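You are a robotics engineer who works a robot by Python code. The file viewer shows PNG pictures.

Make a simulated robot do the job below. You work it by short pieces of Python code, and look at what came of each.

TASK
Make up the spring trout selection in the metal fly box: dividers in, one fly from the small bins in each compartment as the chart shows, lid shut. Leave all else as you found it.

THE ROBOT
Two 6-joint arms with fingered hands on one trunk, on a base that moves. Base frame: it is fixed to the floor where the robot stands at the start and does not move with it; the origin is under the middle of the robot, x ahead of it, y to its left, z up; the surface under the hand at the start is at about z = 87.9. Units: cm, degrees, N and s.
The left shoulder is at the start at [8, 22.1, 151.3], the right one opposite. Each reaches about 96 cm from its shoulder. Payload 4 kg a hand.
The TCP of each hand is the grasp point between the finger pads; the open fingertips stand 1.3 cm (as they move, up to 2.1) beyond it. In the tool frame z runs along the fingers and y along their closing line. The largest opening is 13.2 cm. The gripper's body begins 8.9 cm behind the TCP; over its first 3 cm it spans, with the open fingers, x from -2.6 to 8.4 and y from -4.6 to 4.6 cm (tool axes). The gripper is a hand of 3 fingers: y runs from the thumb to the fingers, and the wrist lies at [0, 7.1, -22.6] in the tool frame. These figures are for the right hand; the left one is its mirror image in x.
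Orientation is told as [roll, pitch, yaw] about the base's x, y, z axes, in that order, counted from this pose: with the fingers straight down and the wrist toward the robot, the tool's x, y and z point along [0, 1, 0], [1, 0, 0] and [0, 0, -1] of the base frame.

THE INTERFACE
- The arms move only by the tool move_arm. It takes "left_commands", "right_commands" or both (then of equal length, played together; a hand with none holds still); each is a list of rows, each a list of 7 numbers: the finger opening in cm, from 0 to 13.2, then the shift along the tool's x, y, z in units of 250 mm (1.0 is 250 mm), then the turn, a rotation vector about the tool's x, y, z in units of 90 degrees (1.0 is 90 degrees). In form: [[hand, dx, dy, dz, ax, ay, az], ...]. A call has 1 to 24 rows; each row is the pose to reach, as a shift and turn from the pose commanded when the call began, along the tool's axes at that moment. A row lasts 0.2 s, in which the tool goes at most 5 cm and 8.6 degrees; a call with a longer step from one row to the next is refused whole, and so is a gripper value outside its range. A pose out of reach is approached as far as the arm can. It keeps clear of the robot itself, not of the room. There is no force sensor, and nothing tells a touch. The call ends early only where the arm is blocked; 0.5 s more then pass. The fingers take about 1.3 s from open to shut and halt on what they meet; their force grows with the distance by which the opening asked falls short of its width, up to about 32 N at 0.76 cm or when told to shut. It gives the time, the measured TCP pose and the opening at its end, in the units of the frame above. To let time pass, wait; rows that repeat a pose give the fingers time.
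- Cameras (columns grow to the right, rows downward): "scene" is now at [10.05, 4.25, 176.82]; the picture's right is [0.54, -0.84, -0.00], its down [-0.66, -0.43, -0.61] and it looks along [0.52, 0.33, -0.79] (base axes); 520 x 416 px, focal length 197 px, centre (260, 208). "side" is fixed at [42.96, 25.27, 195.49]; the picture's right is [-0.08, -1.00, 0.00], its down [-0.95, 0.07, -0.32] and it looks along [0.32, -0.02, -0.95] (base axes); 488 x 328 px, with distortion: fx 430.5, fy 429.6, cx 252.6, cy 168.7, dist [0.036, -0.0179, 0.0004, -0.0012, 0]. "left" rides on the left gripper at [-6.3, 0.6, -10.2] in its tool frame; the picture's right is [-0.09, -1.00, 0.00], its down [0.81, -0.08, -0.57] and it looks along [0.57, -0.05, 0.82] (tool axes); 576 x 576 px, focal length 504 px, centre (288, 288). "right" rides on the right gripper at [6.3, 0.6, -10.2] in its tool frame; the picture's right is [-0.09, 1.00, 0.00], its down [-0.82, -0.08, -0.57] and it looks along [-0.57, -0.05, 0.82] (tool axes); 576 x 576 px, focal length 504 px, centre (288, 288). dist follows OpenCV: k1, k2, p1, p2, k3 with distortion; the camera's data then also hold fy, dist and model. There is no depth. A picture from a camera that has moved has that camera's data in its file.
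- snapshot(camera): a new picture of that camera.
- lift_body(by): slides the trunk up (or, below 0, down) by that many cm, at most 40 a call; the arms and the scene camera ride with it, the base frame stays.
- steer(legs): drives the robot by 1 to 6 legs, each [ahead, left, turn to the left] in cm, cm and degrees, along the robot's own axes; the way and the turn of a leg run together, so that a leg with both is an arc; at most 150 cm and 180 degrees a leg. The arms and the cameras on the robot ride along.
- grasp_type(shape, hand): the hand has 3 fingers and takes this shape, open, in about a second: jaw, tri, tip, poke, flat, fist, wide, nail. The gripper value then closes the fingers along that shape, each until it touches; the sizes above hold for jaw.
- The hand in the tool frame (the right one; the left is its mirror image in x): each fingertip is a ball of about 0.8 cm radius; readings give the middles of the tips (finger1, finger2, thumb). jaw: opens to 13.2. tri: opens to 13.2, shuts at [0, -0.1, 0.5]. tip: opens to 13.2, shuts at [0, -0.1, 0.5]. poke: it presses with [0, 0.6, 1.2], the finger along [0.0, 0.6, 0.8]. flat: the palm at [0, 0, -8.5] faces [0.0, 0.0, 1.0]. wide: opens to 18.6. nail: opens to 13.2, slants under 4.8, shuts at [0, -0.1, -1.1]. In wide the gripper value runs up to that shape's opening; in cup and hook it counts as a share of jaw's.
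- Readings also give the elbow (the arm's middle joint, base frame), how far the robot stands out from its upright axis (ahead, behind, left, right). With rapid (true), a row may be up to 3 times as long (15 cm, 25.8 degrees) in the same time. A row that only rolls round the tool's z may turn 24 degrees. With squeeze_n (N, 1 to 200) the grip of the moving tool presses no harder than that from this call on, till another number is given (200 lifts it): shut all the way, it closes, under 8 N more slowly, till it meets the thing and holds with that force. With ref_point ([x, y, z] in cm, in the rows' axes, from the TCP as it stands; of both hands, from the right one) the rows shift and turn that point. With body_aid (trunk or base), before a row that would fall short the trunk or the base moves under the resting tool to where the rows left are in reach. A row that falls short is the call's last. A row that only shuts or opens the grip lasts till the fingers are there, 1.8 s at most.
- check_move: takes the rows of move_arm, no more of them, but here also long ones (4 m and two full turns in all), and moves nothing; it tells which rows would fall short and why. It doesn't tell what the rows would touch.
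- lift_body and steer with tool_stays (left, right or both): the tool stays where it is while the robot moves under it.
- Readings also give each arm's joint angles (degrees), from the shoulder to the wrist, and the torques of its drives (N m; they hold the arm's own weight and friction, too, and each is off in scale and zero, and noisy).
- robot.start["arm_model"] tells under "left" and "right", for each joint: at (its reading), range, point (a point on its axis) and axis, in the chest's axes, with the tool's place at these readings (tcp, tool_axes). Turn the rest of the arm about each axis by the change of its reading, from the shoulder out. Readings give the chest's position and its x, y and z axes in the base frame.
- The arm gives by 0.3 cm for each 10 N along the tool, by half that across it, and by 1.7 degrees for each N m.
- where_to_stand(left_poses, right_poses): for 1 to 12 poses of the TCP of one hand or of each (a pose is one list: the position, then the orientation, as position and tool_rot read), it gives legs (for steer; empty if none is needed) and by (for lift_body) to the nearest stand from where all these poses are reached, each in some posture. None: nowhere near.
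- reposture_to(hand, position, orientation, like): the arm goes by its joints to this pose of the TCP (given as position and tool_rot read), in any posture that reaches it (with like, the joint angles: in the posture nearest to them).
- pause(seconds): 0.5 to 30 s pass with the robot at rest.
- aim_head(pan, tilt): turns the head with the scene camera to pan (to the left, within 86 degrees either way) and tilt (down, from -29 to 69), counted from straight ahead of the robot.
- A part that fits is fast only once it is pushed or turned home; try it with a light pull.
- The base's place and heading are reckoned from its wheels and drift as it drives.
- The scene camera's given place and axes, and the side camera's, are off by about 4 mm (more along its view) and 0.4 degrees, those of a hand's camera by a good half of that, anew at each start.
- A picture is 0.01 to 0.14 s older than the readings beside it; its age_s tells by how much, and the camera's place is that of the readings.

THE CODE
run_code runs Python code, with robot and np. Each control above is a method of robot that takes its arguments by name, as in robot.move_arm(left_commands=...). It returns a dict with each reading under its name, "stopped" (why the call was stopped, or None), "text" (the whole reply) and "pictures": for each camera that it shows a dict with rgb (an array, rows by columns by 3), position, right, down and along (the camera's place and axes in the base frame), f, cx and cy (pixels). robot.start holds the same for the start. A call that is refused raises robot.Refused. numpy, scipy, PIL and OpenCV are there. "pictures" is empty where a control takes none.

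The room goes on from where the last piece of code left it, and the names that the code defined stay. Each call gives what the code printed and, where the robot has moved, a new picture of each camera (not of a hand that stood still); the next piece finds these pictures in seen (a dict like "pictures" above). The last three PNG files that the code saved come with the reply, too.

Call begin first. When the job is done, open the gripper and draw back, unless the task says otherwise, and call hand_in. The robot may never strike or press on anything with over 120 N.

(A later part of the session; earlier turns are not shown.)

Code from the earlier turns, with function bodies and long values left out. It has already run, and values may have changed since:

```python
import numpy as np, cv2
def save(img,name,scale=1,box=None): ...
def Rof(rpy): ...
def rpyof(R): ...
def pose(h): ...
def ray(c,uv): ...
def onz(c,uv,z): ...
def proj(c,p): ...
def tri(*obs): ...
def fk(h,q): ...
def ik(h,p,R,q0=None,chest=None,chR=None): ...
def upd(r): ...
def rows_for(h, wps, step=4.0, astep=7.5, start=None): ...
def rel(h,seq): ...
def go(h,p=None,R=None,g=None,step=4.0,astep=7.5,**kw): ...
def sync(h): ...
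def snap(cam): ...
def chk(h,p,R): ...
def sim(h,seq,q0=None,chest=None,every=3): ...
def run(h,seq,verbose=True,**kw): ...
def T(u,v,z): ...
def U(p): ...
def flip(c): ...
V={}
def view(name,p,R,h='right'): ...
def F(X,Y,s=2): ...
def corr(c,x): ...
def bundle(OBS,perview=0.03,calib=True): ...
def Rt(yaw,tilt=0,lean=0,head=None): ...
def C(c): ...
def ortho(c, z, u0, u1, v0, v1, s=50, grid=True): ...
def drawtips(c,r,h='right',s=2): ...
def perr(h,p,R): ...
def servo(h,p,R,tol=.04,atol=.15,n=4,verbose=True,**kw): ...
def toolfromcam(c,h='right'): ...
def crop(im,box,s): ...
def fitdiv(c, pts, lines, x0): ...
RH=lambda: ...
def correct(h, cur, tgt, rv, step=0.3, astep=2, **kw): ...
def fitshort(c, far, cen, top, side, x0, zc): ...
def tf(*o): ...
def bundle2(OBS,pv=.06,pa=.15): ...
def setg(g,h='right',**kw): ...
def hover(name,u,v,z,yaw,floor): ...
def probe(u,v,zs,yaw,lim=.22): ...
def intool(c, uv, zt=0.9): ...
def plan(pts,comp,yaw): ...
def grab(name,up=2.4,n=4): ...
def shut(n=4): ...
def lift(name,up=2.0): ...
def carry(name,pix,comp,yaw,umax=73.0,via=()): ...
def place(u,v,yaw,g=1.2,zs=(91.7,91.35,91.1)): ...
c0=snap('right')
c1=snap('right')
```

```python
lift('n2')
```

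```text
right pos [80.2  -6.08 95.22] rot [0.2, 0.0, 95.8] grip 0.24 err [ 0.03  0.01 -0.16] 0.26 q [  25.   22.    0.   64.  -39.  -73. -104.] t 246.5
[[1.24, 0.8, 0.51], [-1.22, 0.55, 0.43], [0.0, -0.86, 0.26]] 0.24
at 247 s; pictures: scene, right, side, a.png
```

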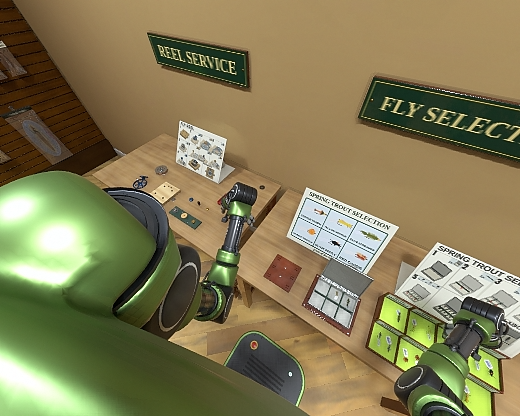

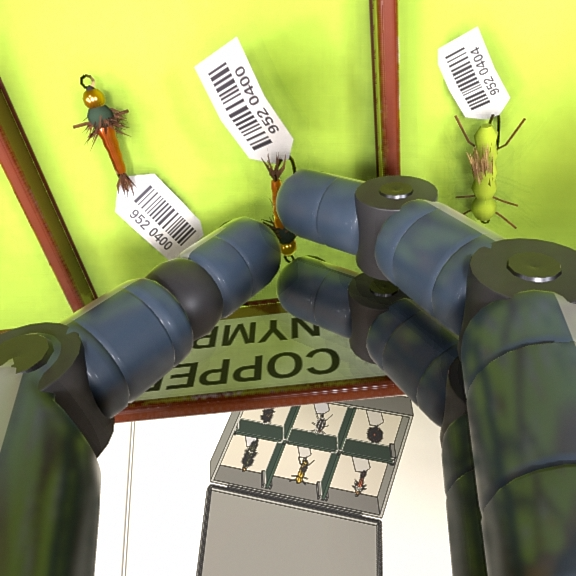

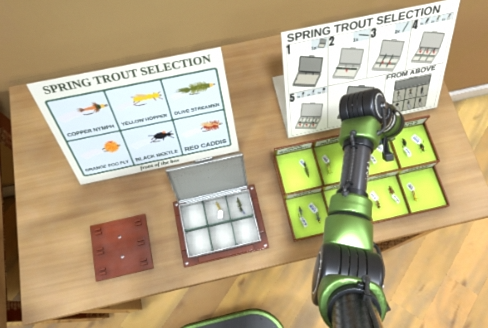

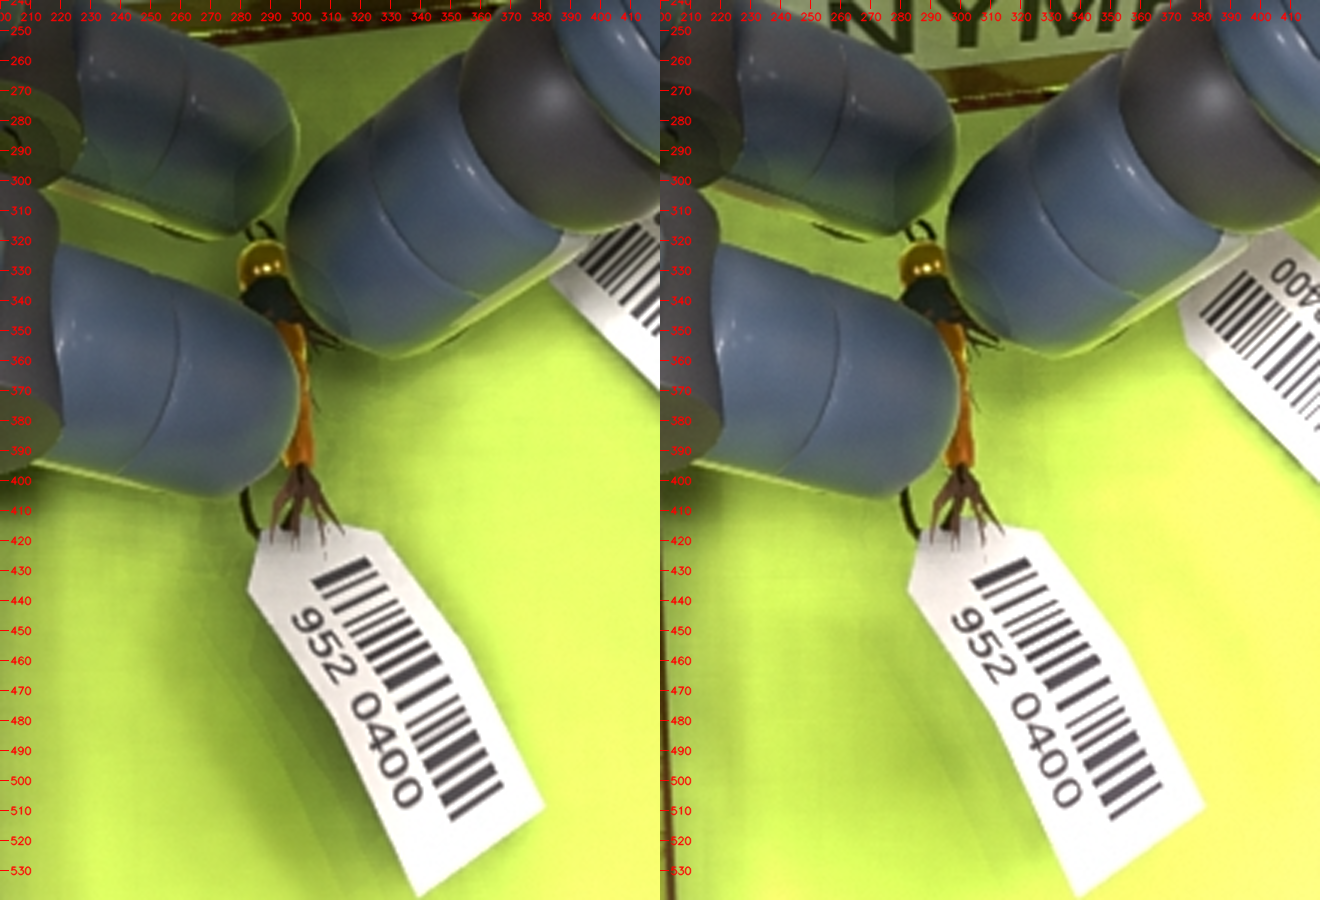

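```python
uv=carry('n2',[((286,313),1.2),((339,539),1.1),((382,508),1.1),((283,436),1.0)],'BL',104,umax=73.15,via=[(72,-12,95.4),(67,10,94.5)])
```

```text
[[-0.89  0.3   1.2 ]
 [ 4.69 -0.29  1.1 ]
 [ 4.19 -1.28  1.1 ]
 [ 2.51  0.67  1.  ]]
extent u 5.275200079733601 v 2.758965028200775 mid [-1.85 -0.87 -1.1 ]
ideal 73.91769370701694 29.05312410034041
right pos [68.17 39.28 92.24] rot [0.3, 0.2, 112.8] grip 0.0 err [ 0.13  0.1  -0.06] 0.4 q [-32.  15.   0.  70. -38. -97. -73.] t 254.8
0.0
at 255 s; pictures: scene, right, side, a.png
```

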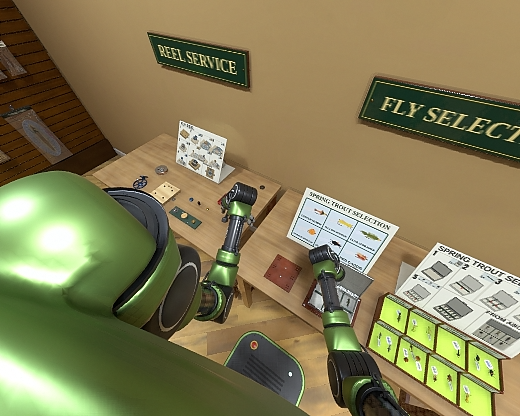

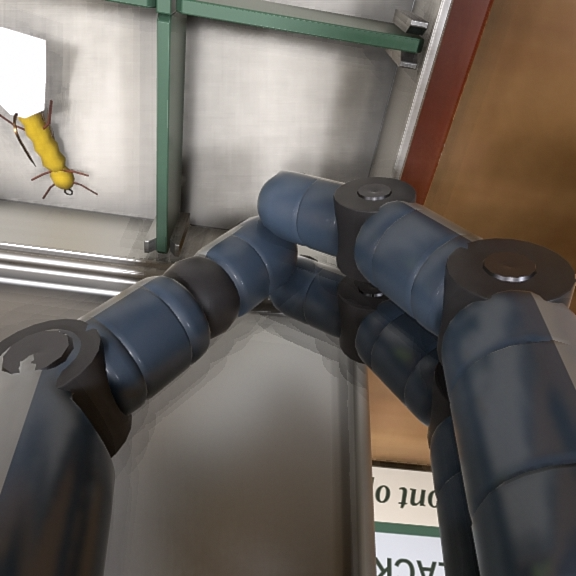

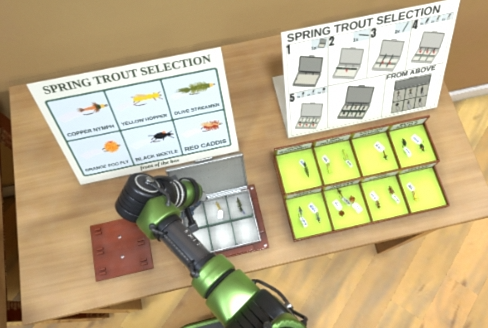

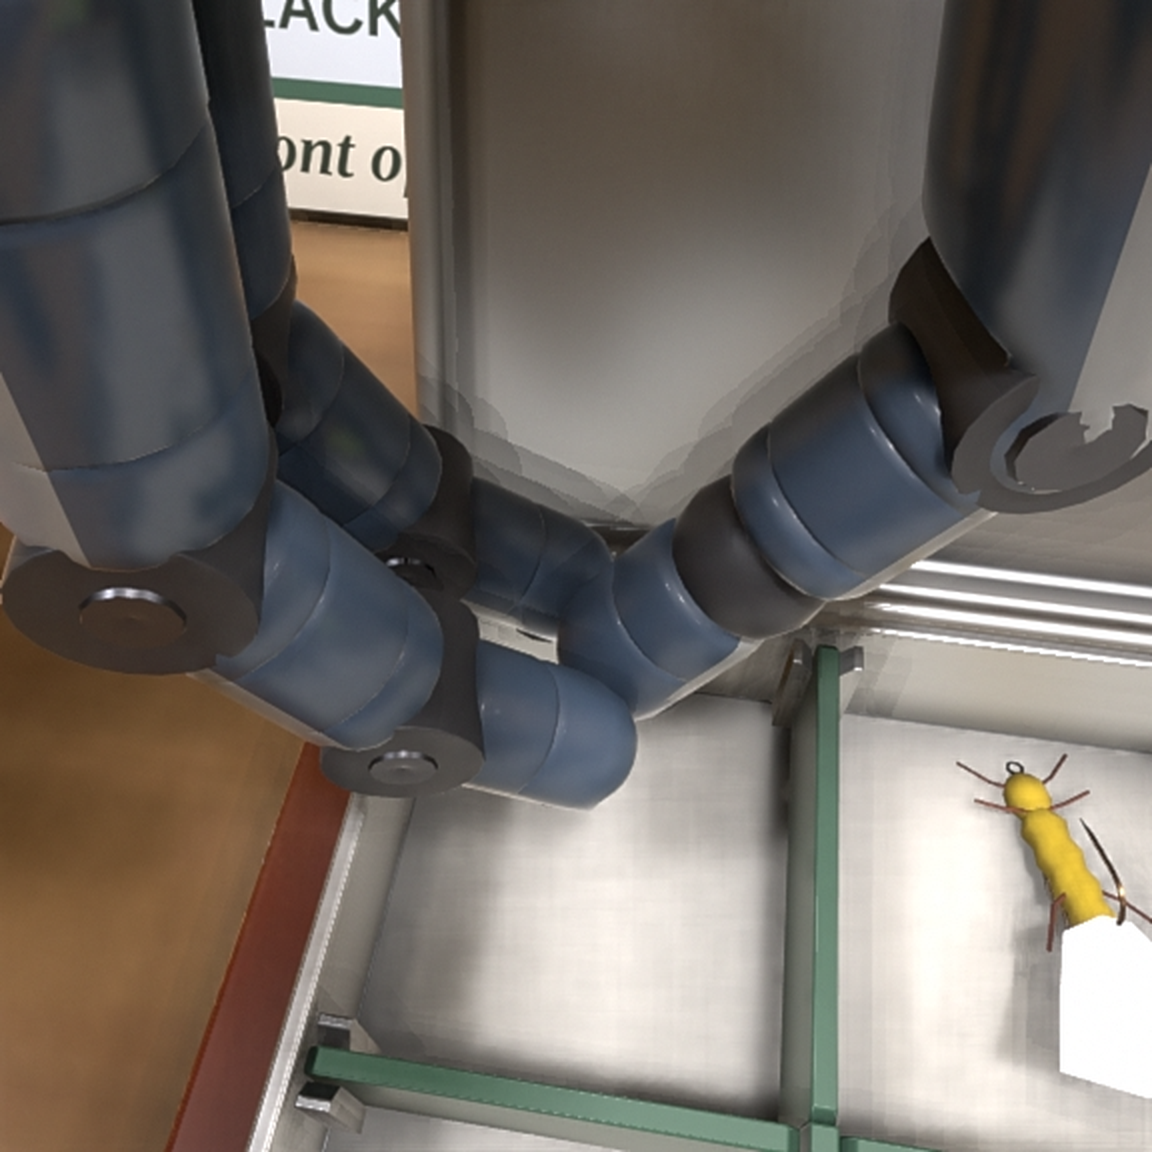

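```python
r=go('right',T(71,28,96),Rt(104),g=0,step=1.5)
r=go('right',T(65,10,99),Rt(90),g=9)
view('d1',T(62,-9.5,97),Rt(90))
view('d2',T(64,-14,97),Rt(120))
save(flip(V['d1']),'a.png',2);save(flip(V['d2']),'b.png',2);save(ortho(C(V['d1']),88.6,61,72,-15,-4,90),'c.png')
```

```text
right pos [66.13 38.35 95.88] rot [0.0, 0.2, 112.9] grip 0.0 err [ 0.14  0.01 -0.12] 0.34 q [ -33.   10.    0.   82.  -39. -104.  -77.] t 256.4
right pos [62.87 19.51 98.97] rot [-0.1, -0.2, 98.9] grip 9.02 err [ 0.11 -0.13 -0.03] 0.35 q [ -11.   -7.    0.  106.  -40. -104.  -88.] t 258.0
right pos [62.9  -0.24 96.88] rot [0.1, 0.0, 98.8] grip 9.02 err [ 0.18 -0.15 -0.12] 0.2 q [  23.   -8.    0.  104.  -37.  -80. -112.] t 259.8
right pos [65.39 -4.22 96.82] rot [0.1, 0.0, 128.7] grip 9.02 err [ 0.01  0.02 -0.18] 0.12 q [  33.   -6.    0.  102.  -20.  -61. -148.] t 262.4
at 263 s; pictures: scene, right, side, a.png, b.png, c.png
```

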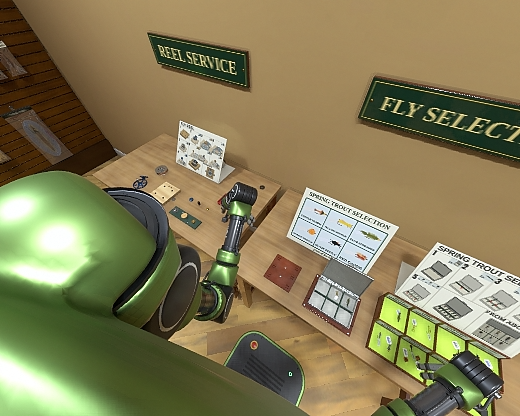

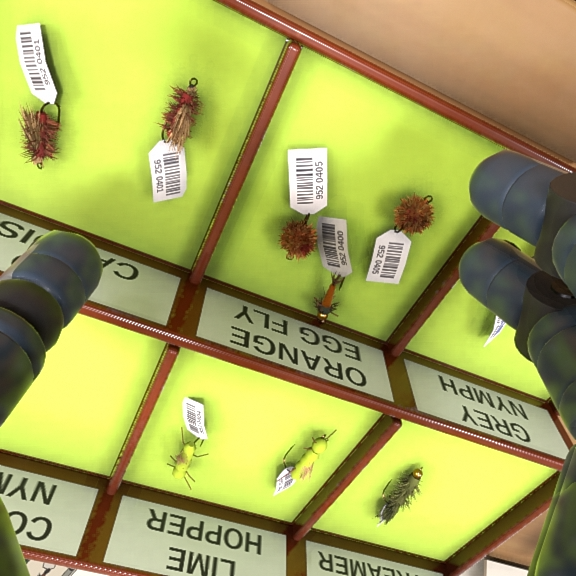

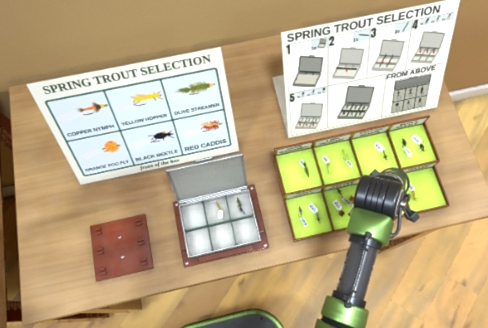

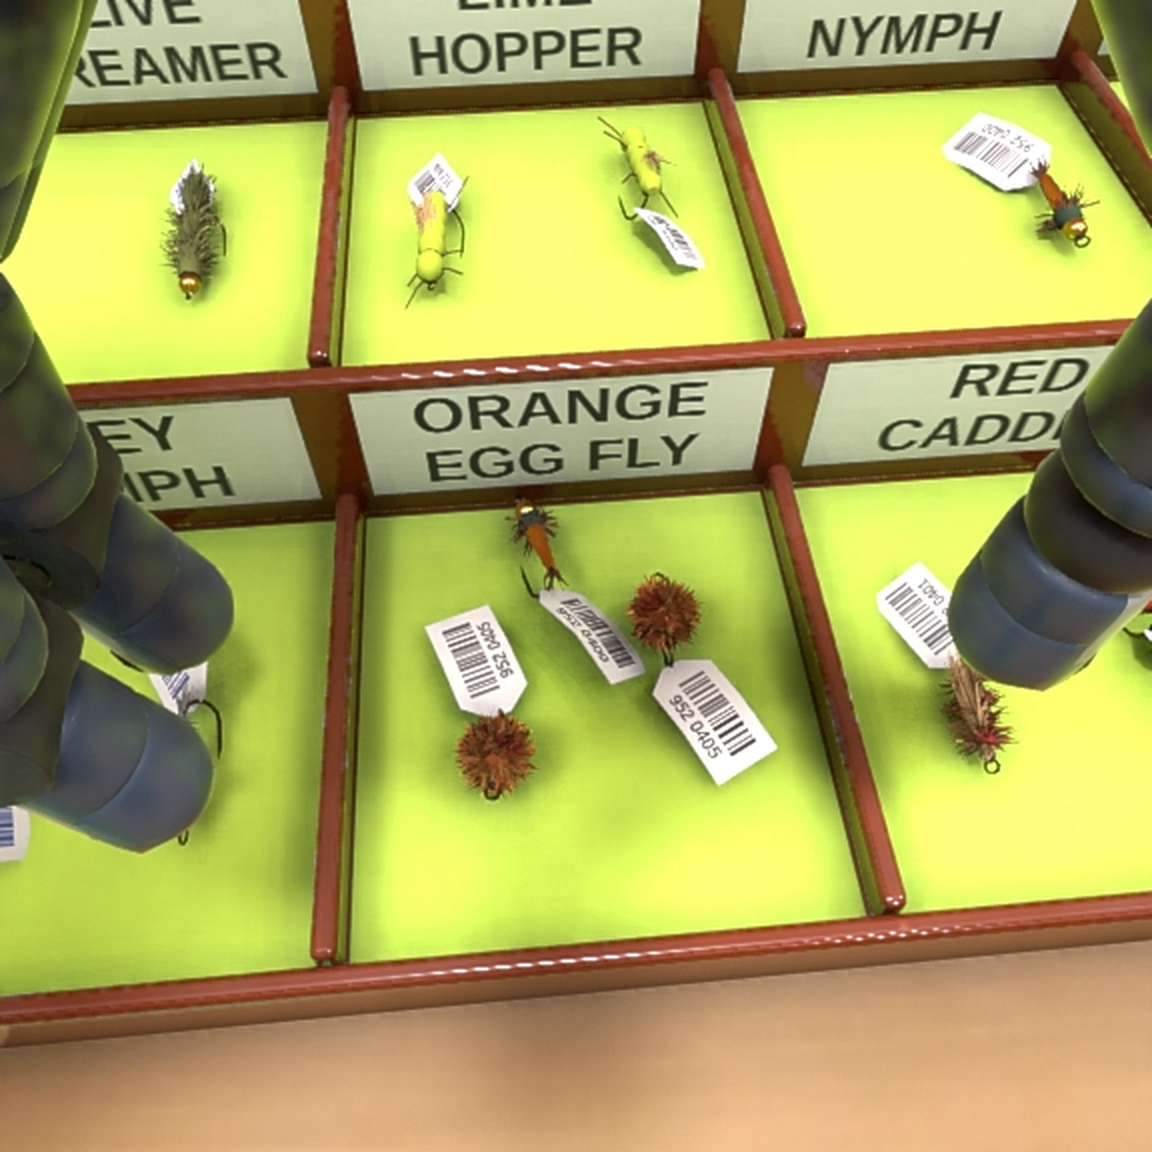

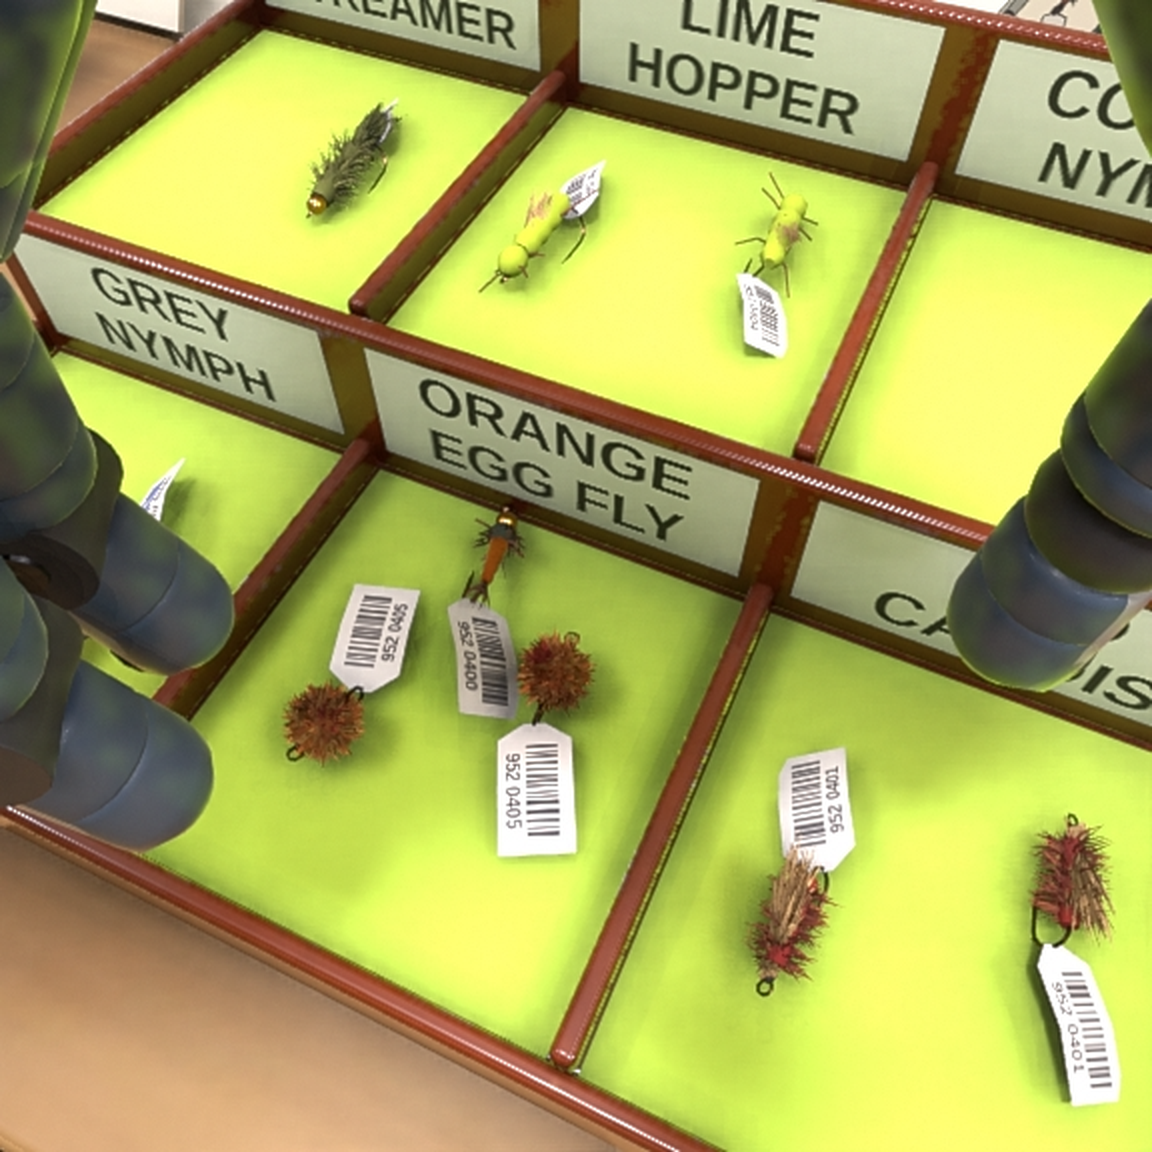

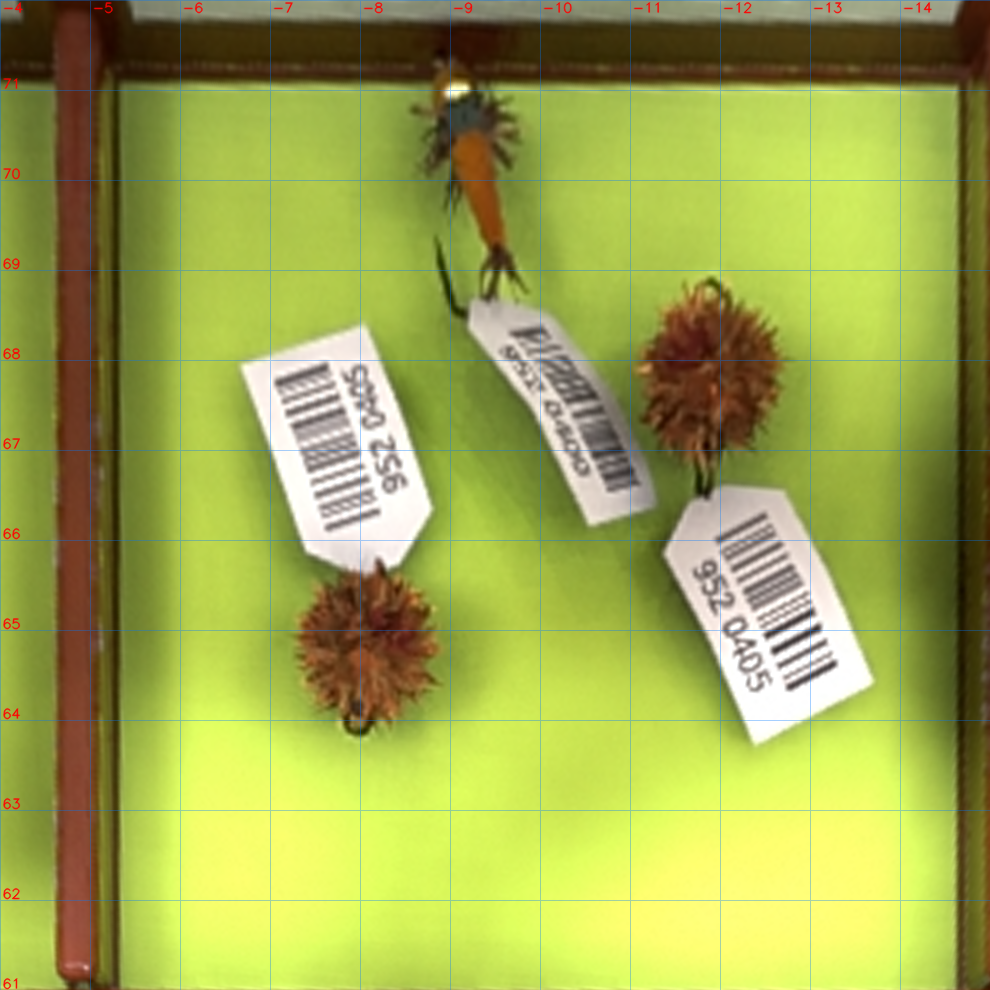

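```python
OB3={'d1':dict(bead=(525,511),tail=(551,570),tagL=(540,598),tagE1=(613,684),tagE2=(645,672),tagR=(587,597),hookpt=(521,566),e1=(664,612),e1a=(719,785),e1b=(778,747),e2=(496,754),e2a=(425,627),e2b=(487,605),fl=(366,517),fr=(763,492),w1=(320,356),w2=(795,329),w3=(894,901),lt=(441,153),lt2=(704,266)),
'd2':dict(bead=(507,519),tail=(485,582),tagL=(448,612),tagE1=(459,712),tagE2=(516,718),tagR=(509,619),hookpt=(472,573),e1=(556,672),e1a=(498,856),e1b=(577,853),e2=(323,722),e2a=(355,584),e2b=(421,591),fl=(381,472),fr=(741,602),w1=(358,305),w2=(805,450),w3=(564,1057),lt=(605,162),lt2=(783,357))}
C3,X3=bundle2(OB3,pv=.1,pa=.2)
for n,p in X3.items():print(n,U(p))
save(crop(flip(V['d1']),(230,235,370,405),7),'a.png')
```

```text
cost 20.08137921050863
[[-0.01 -0.03  0.    0.08 -0.04 -0.09]
 [-0.    0.04  0.   -0.11 -0.    0.08]]
bead [70.86 -9.05 88.68]
e1 [ 67.58 -11.87  88.89]
e1a [ 63.75 -12.46  88.41]
e1b [ 64.44 -13.79  88.41]
e2 [64.59 -8.12 88.88]
e2a [67.95 -6.69 88.47]
e2b [68.5  -8.05 88.31]
fl [71.35 -5.26 88.15]
fr [ 71.   -14.74  88.57]
hookpt [69.41 -8.88 88.38]
lt [79.6  -7.61 92.38]
lt2 [ 75.45 -13.74  91.68]
tagE1 [ 65.83 -10.56  89.08]
tagE2 [ 66.63 -11.37  88.07]
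tagL [67.83 -9.25 89.28]
tagR [ 68.51 -10.27  88.44]
tail [68.91 -9.52 88.95]
w1 [72.14 -5.04 92.61]
w2 [ 72.22 -15.09  92.46]
w3 [ 61.05 -15.11  88.92]
at 263 s; pictures: a.png
```

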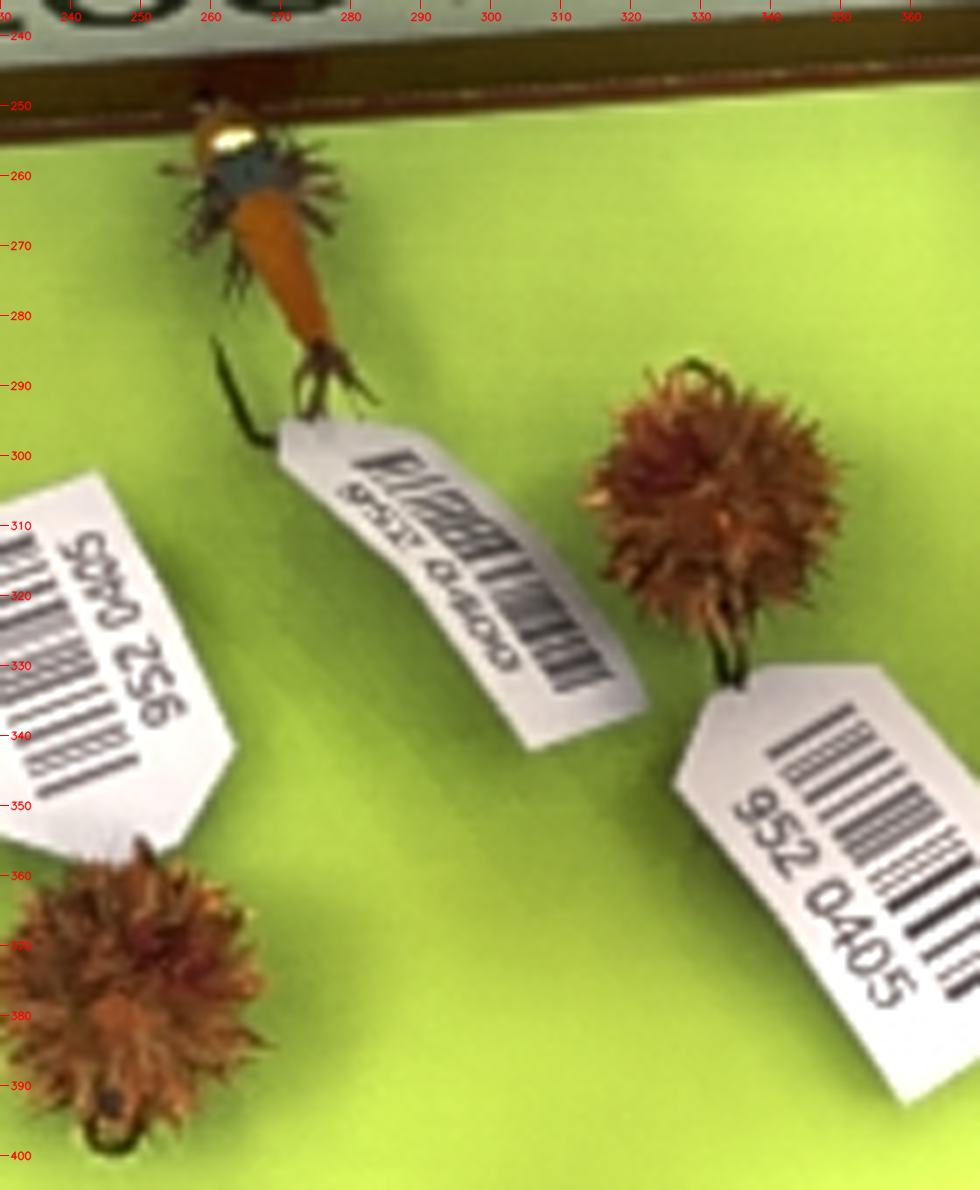

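```python
r=go('right',T(66,-10,97),Rt(98),g=1.1);setg(1.1)
r=go('right',T(68.9,-9.45,95),Rt(98),step=1.5)
hover('n3',68.9,-9.45,91.6,98,88.2)
```

```text
right pos [66.82  0.04 96.92] rot [0.1, 0.1, 106.6] grip 2.04 err [ 0.07  0.02 -0.08] 0.14 q [  22.   -4.    0.  100.  -35.  -76. -117.] t 264.0
right pos [69.7   1.02 94.91] rot [0.1, 0.1, 106.7] grip 1.06 err [ 0.16  0.02 -0.09] 0.16 q [  20.    0.    0.   92.  -36.  -75. -113.] t 266.4
right pos [69.59  1.12 91.54] rot [0.2, 0.1, 106.6] grip 1.06 err [ 0.05  0.12 -0.06] 0.23 q [  20.    1.    0.   86.  -37.  -70. -110.] t 267.5
[[1.19, 1.43, 0.48], [-1.15, 1.4, 0.7], [0.03, -1.47, 0.4]]
at 268 s; pictures: scene, right, side, a.png
```

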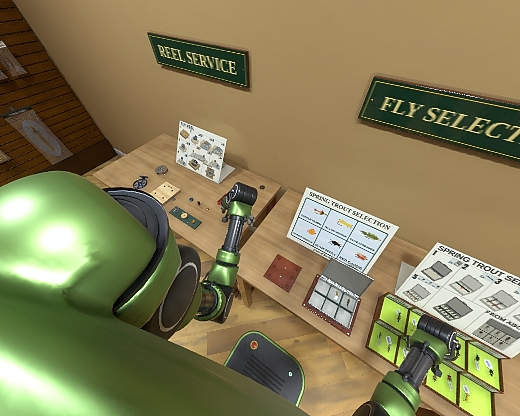

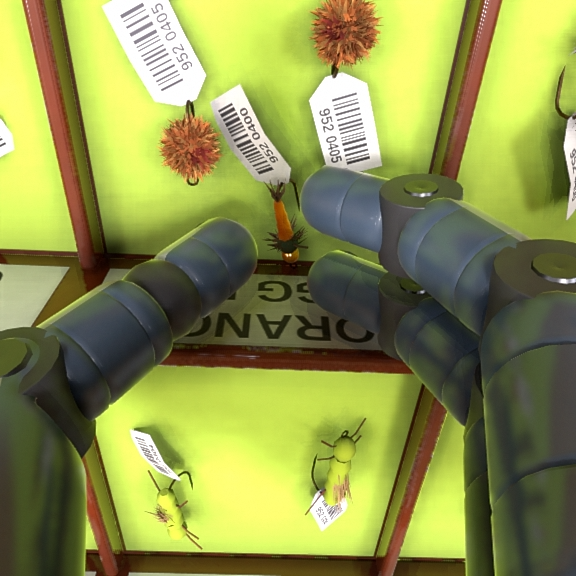

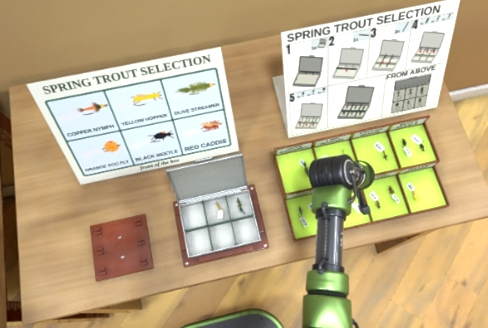

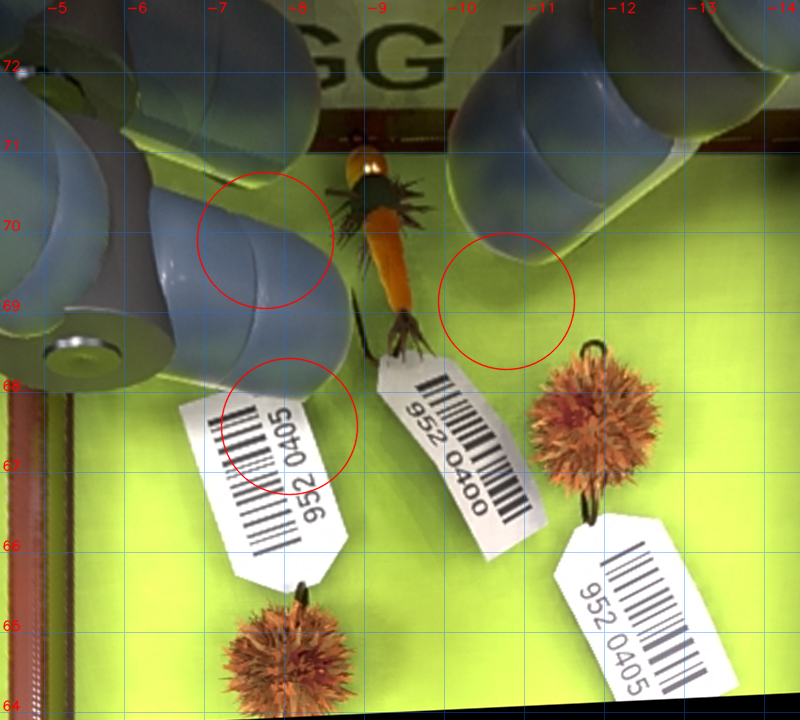

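```python
r=go('right',T(69.0,-9.45,90.4),Rt(98),step=.4)
r=probe(69.0,-9.45,[90.0,89.8,89.62],98,lim=.08)
c0=snap('right');save(crop(flip(c0),(160,240,460,576),3),'a.png')
```

```text
right pos [69.67  1.12 90.22] rot [0.2, 0.0, 106.7] grip 1.06 err [ 0.03  0.11 -0.18] 0.21 q [  20.    2.    0.   83.  -38.  -69. -108.] t 269.2
90.0 [69.03 -9.45 89.78] [-1.65, 10.53, 1.66, 9.3, 0.07, 0.61, 0.37] [0.48, 0.7, 0.4]
89.8 [69.07 -9.52 89.7 ] [-3.0, 8.88, 1.33, 8.84, -0.15, 0.46, 0.51] [0.48, 0.7, 0.4]
89.62 [69.07 -9.52 89.65] [-1.47, 9.1, 1.36, 8.25, -0.05, 0.51, 0.42] [0.48, 0.7, 0.4]
at 272 s; pictures: scene, right, side, a.png
```

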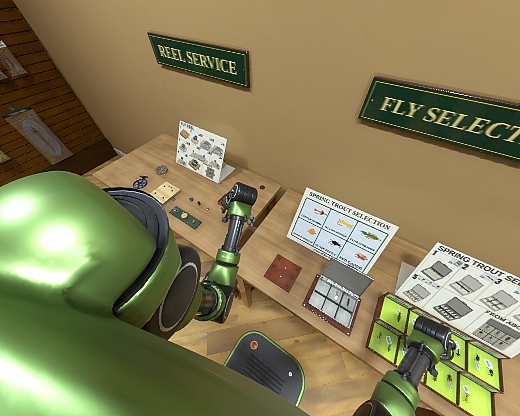

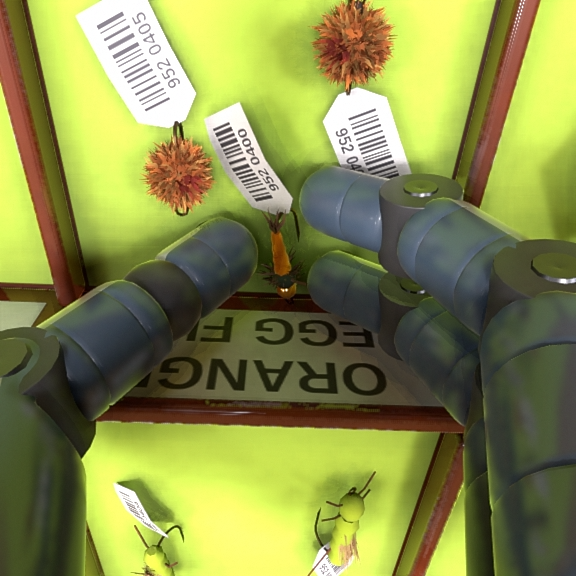

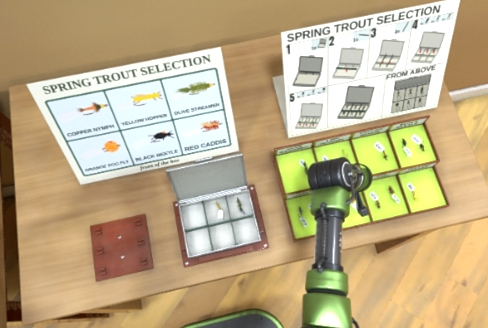

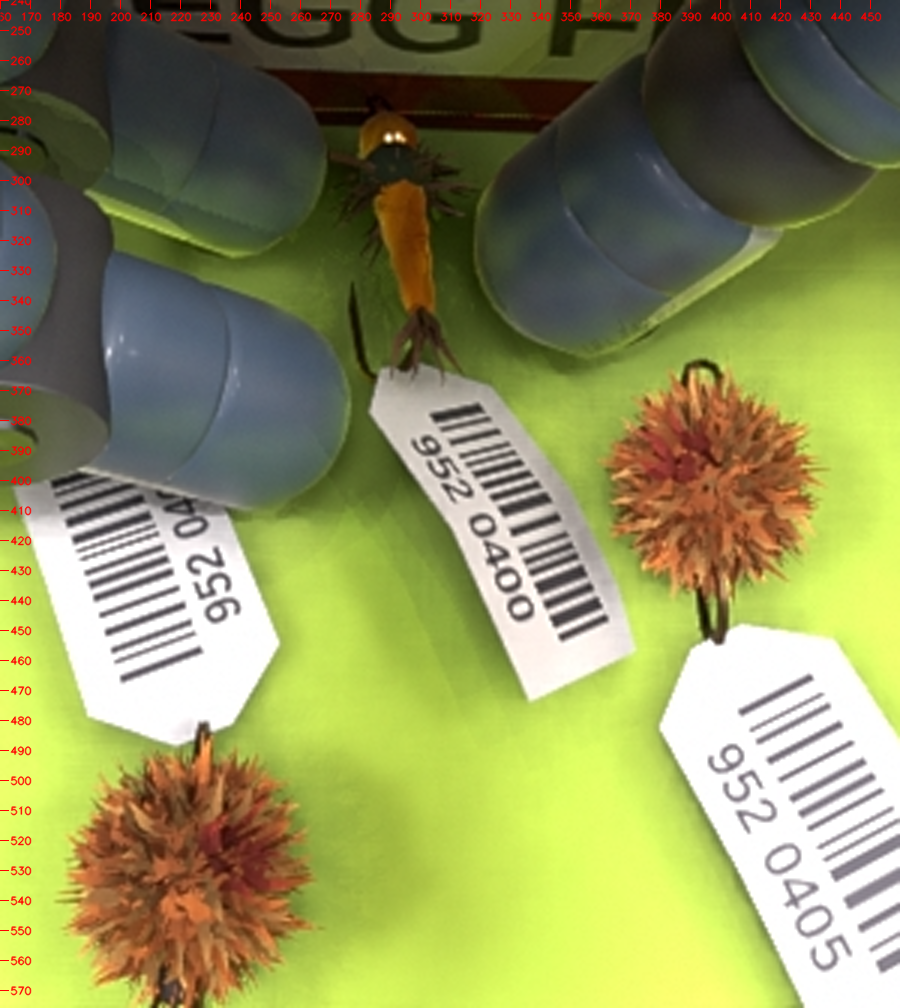

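```python
r=go('right',T(69.0,-9.45,89.72),Rt(98))
shut(3)
c1=snap('right');save(np.hstack([crop(flip(c),(180,240,420,576),2.7) for c in (c0,c1)]),'a.png')
```

```text
right pos [69.73  1.17 89.53] rot [0.1, 0.0, 106.7] grip 1.14 err [ 0.09  0.16 -0.19] 0.12 q [  20.    2.    0.   82.  -38.  -68. -108.] t 272.5
[[1.21, 0.87, 0.5], [-1.24, 1.07, 0.45], [0.0, -1.25, 0.37]] 0.6
[[1.21, 0.87, 0.5], [-1.24, 1.07, 0.45], [0.0, -1.25, 0.37]] 0.6
at 275 s; pictures: scene, right, side, a.png
```

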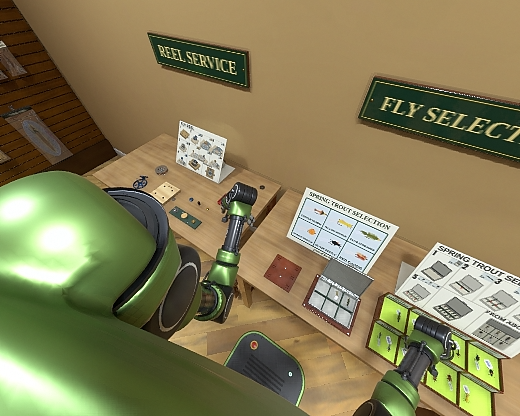

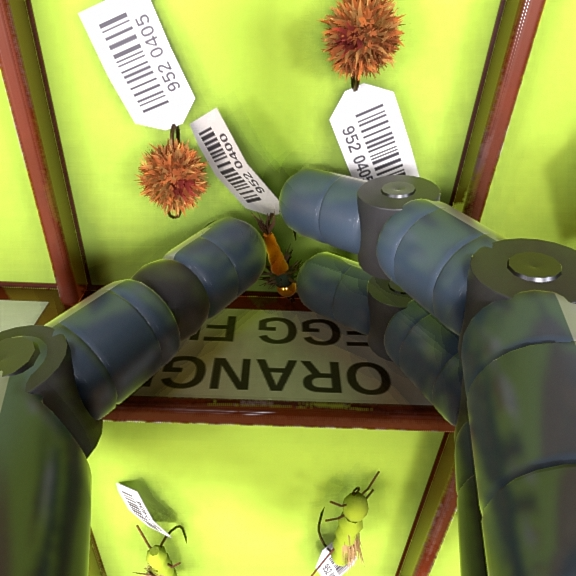

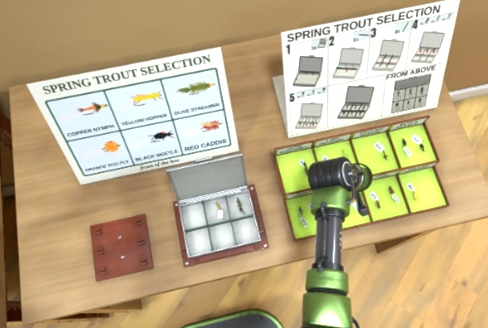

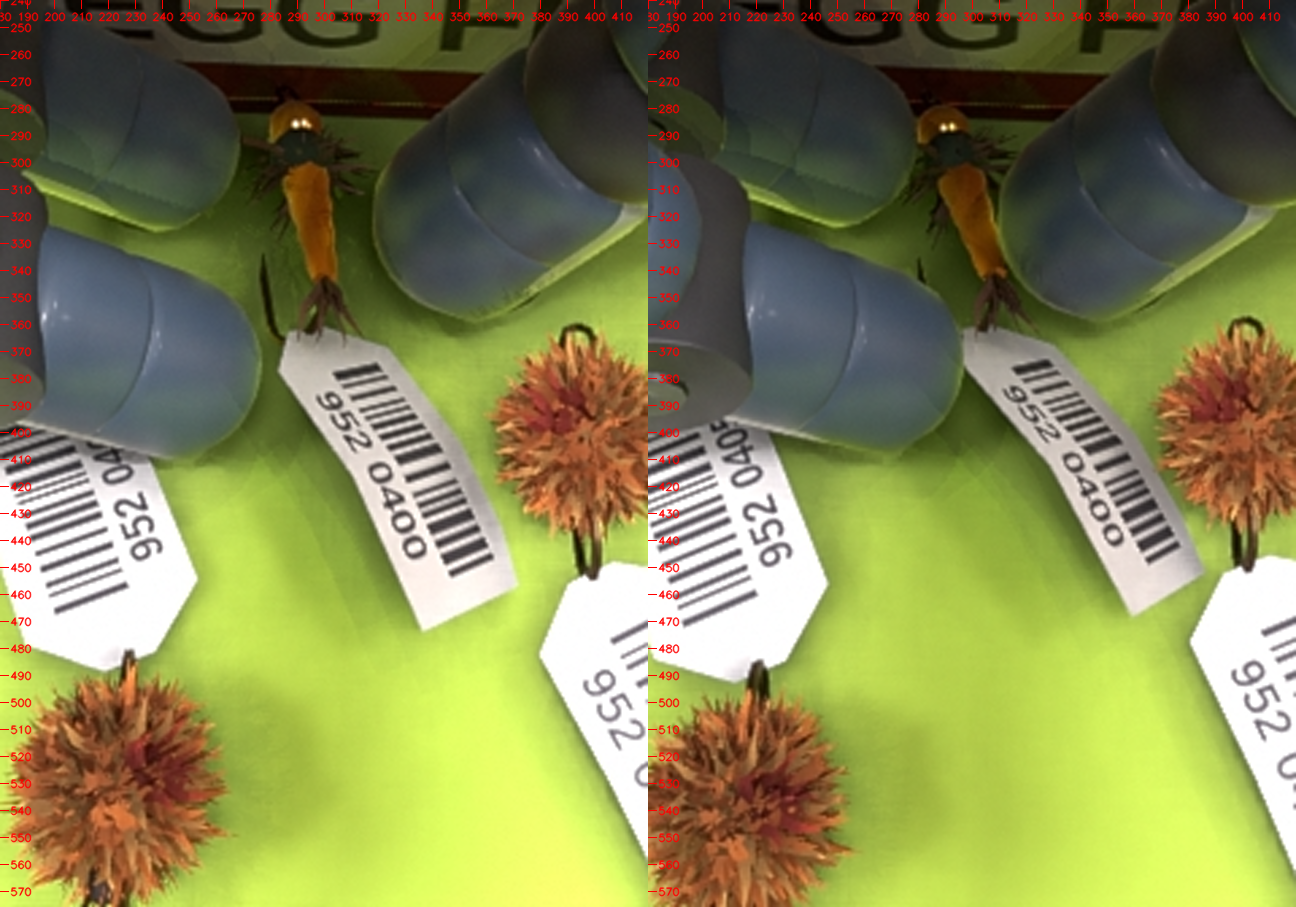

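```python
r=go('right',T(68.9,-9.45,90.4),Rt(98),step=.2);ims=[snap('right')]
r=go('right',T(68.3,-9.3,91.2),Rt(98),step=.3);ims.append(snap('right'));print(r['right_fingertips'],r['right_grip_width'])
r=upd(robot.pause(seconds=2.5));ims.append(snap('right'));print(r['right_fingertips'],r['right_grip_width'])
V['n4']=ims[-1]
save(np.hstack([crop(flip(c),(240,250,410,510),2.7) for c in ims]),'a.png')
```

```text
right pos [69.58  0.89 90.3 ] rot [0.2, 0.0, 106.7] grip 0.48 err [ 0.04 -0.11 -0.1 ] 0.21 q [  20.    1.    0.   84.  -38.  -69. -108.] t 276.1
right pos [68.96  0.99 91.08] rot [0.1, 0.0, 106.7] grip 0.0 err [ 0.04 -0.06 -0.12] 0.12 q [  20.    0.    0.   86.  -38.  -70. -109.] t 277.5
[[1.22, 0.44, 0.47], [-1.25, 0.35, 0.55], [-0.01, -0.61, 0.38]] 0.0
[[1.22, 0.44, 0.47], [-1.25, 0.35, 0.55], [-0.01, -0.61, 0.38]] 0.0
at 281 s; pictures: scene, right, side, a.png
```

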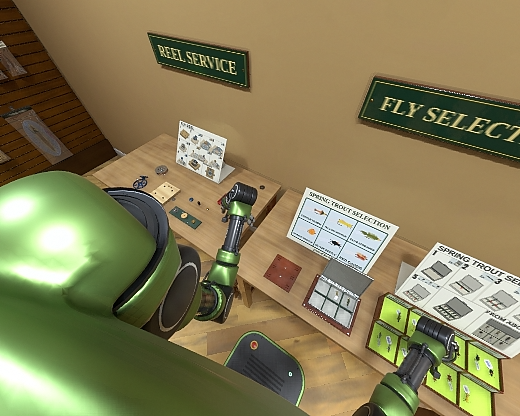

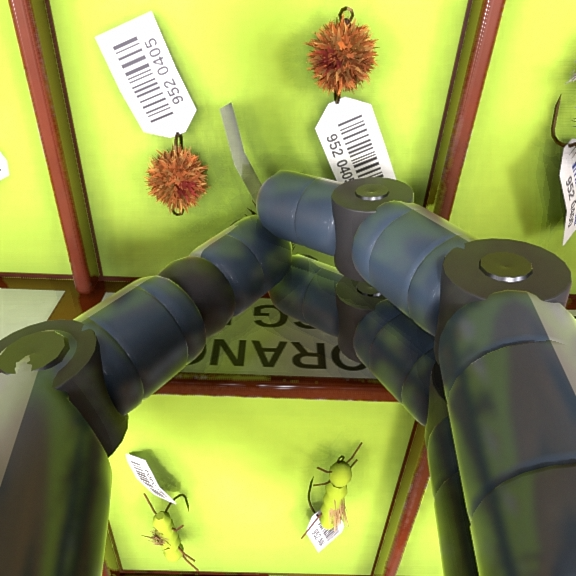

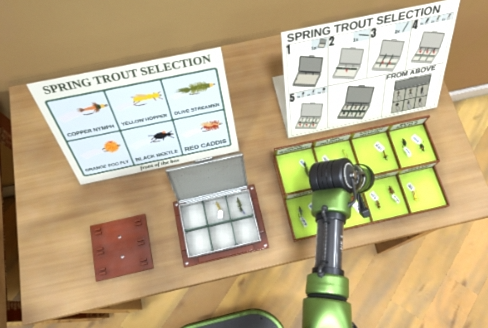

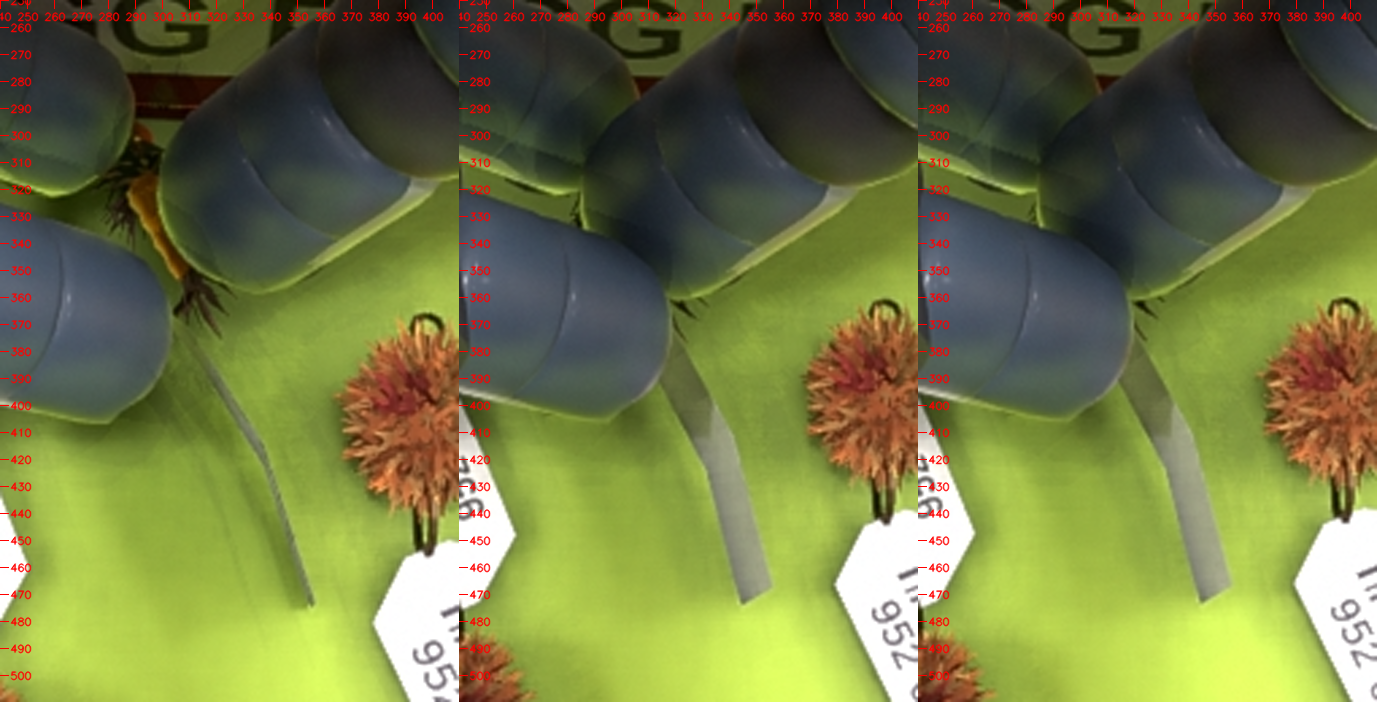

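```python
r=go('right',g=2.0);setg(2.0)
r=go('right',T(67.5,-9.5,94.5),Rt(95),g=5,step=1);setg(5)
V['d3']=c=snap('right');save(flip(c),'a.png',2);save(ortho(C(c),88.6,61,72,-15,-4,90),'b.png')
```

```text
right pos [68.95  0.99 91.07] rot [0.1, 0.0, 106.7] grip 2.09 err [ 0.03 -0.06 -0.13] 0.12 q [  20.    0.    0.   86.  -38.  -70. -109.] t 283.8
right pos [68.27  0.81 94.22] rot [0.2, 0.1, 103.6] grip 4.99 err [ 0.11  0.07 -0.28] 0.23 q [  20.   -1.    0.   93.  -37.  -76. -111.] t 285.4
at 286 s; pictures: scene, right, side, a.png, b.png
```

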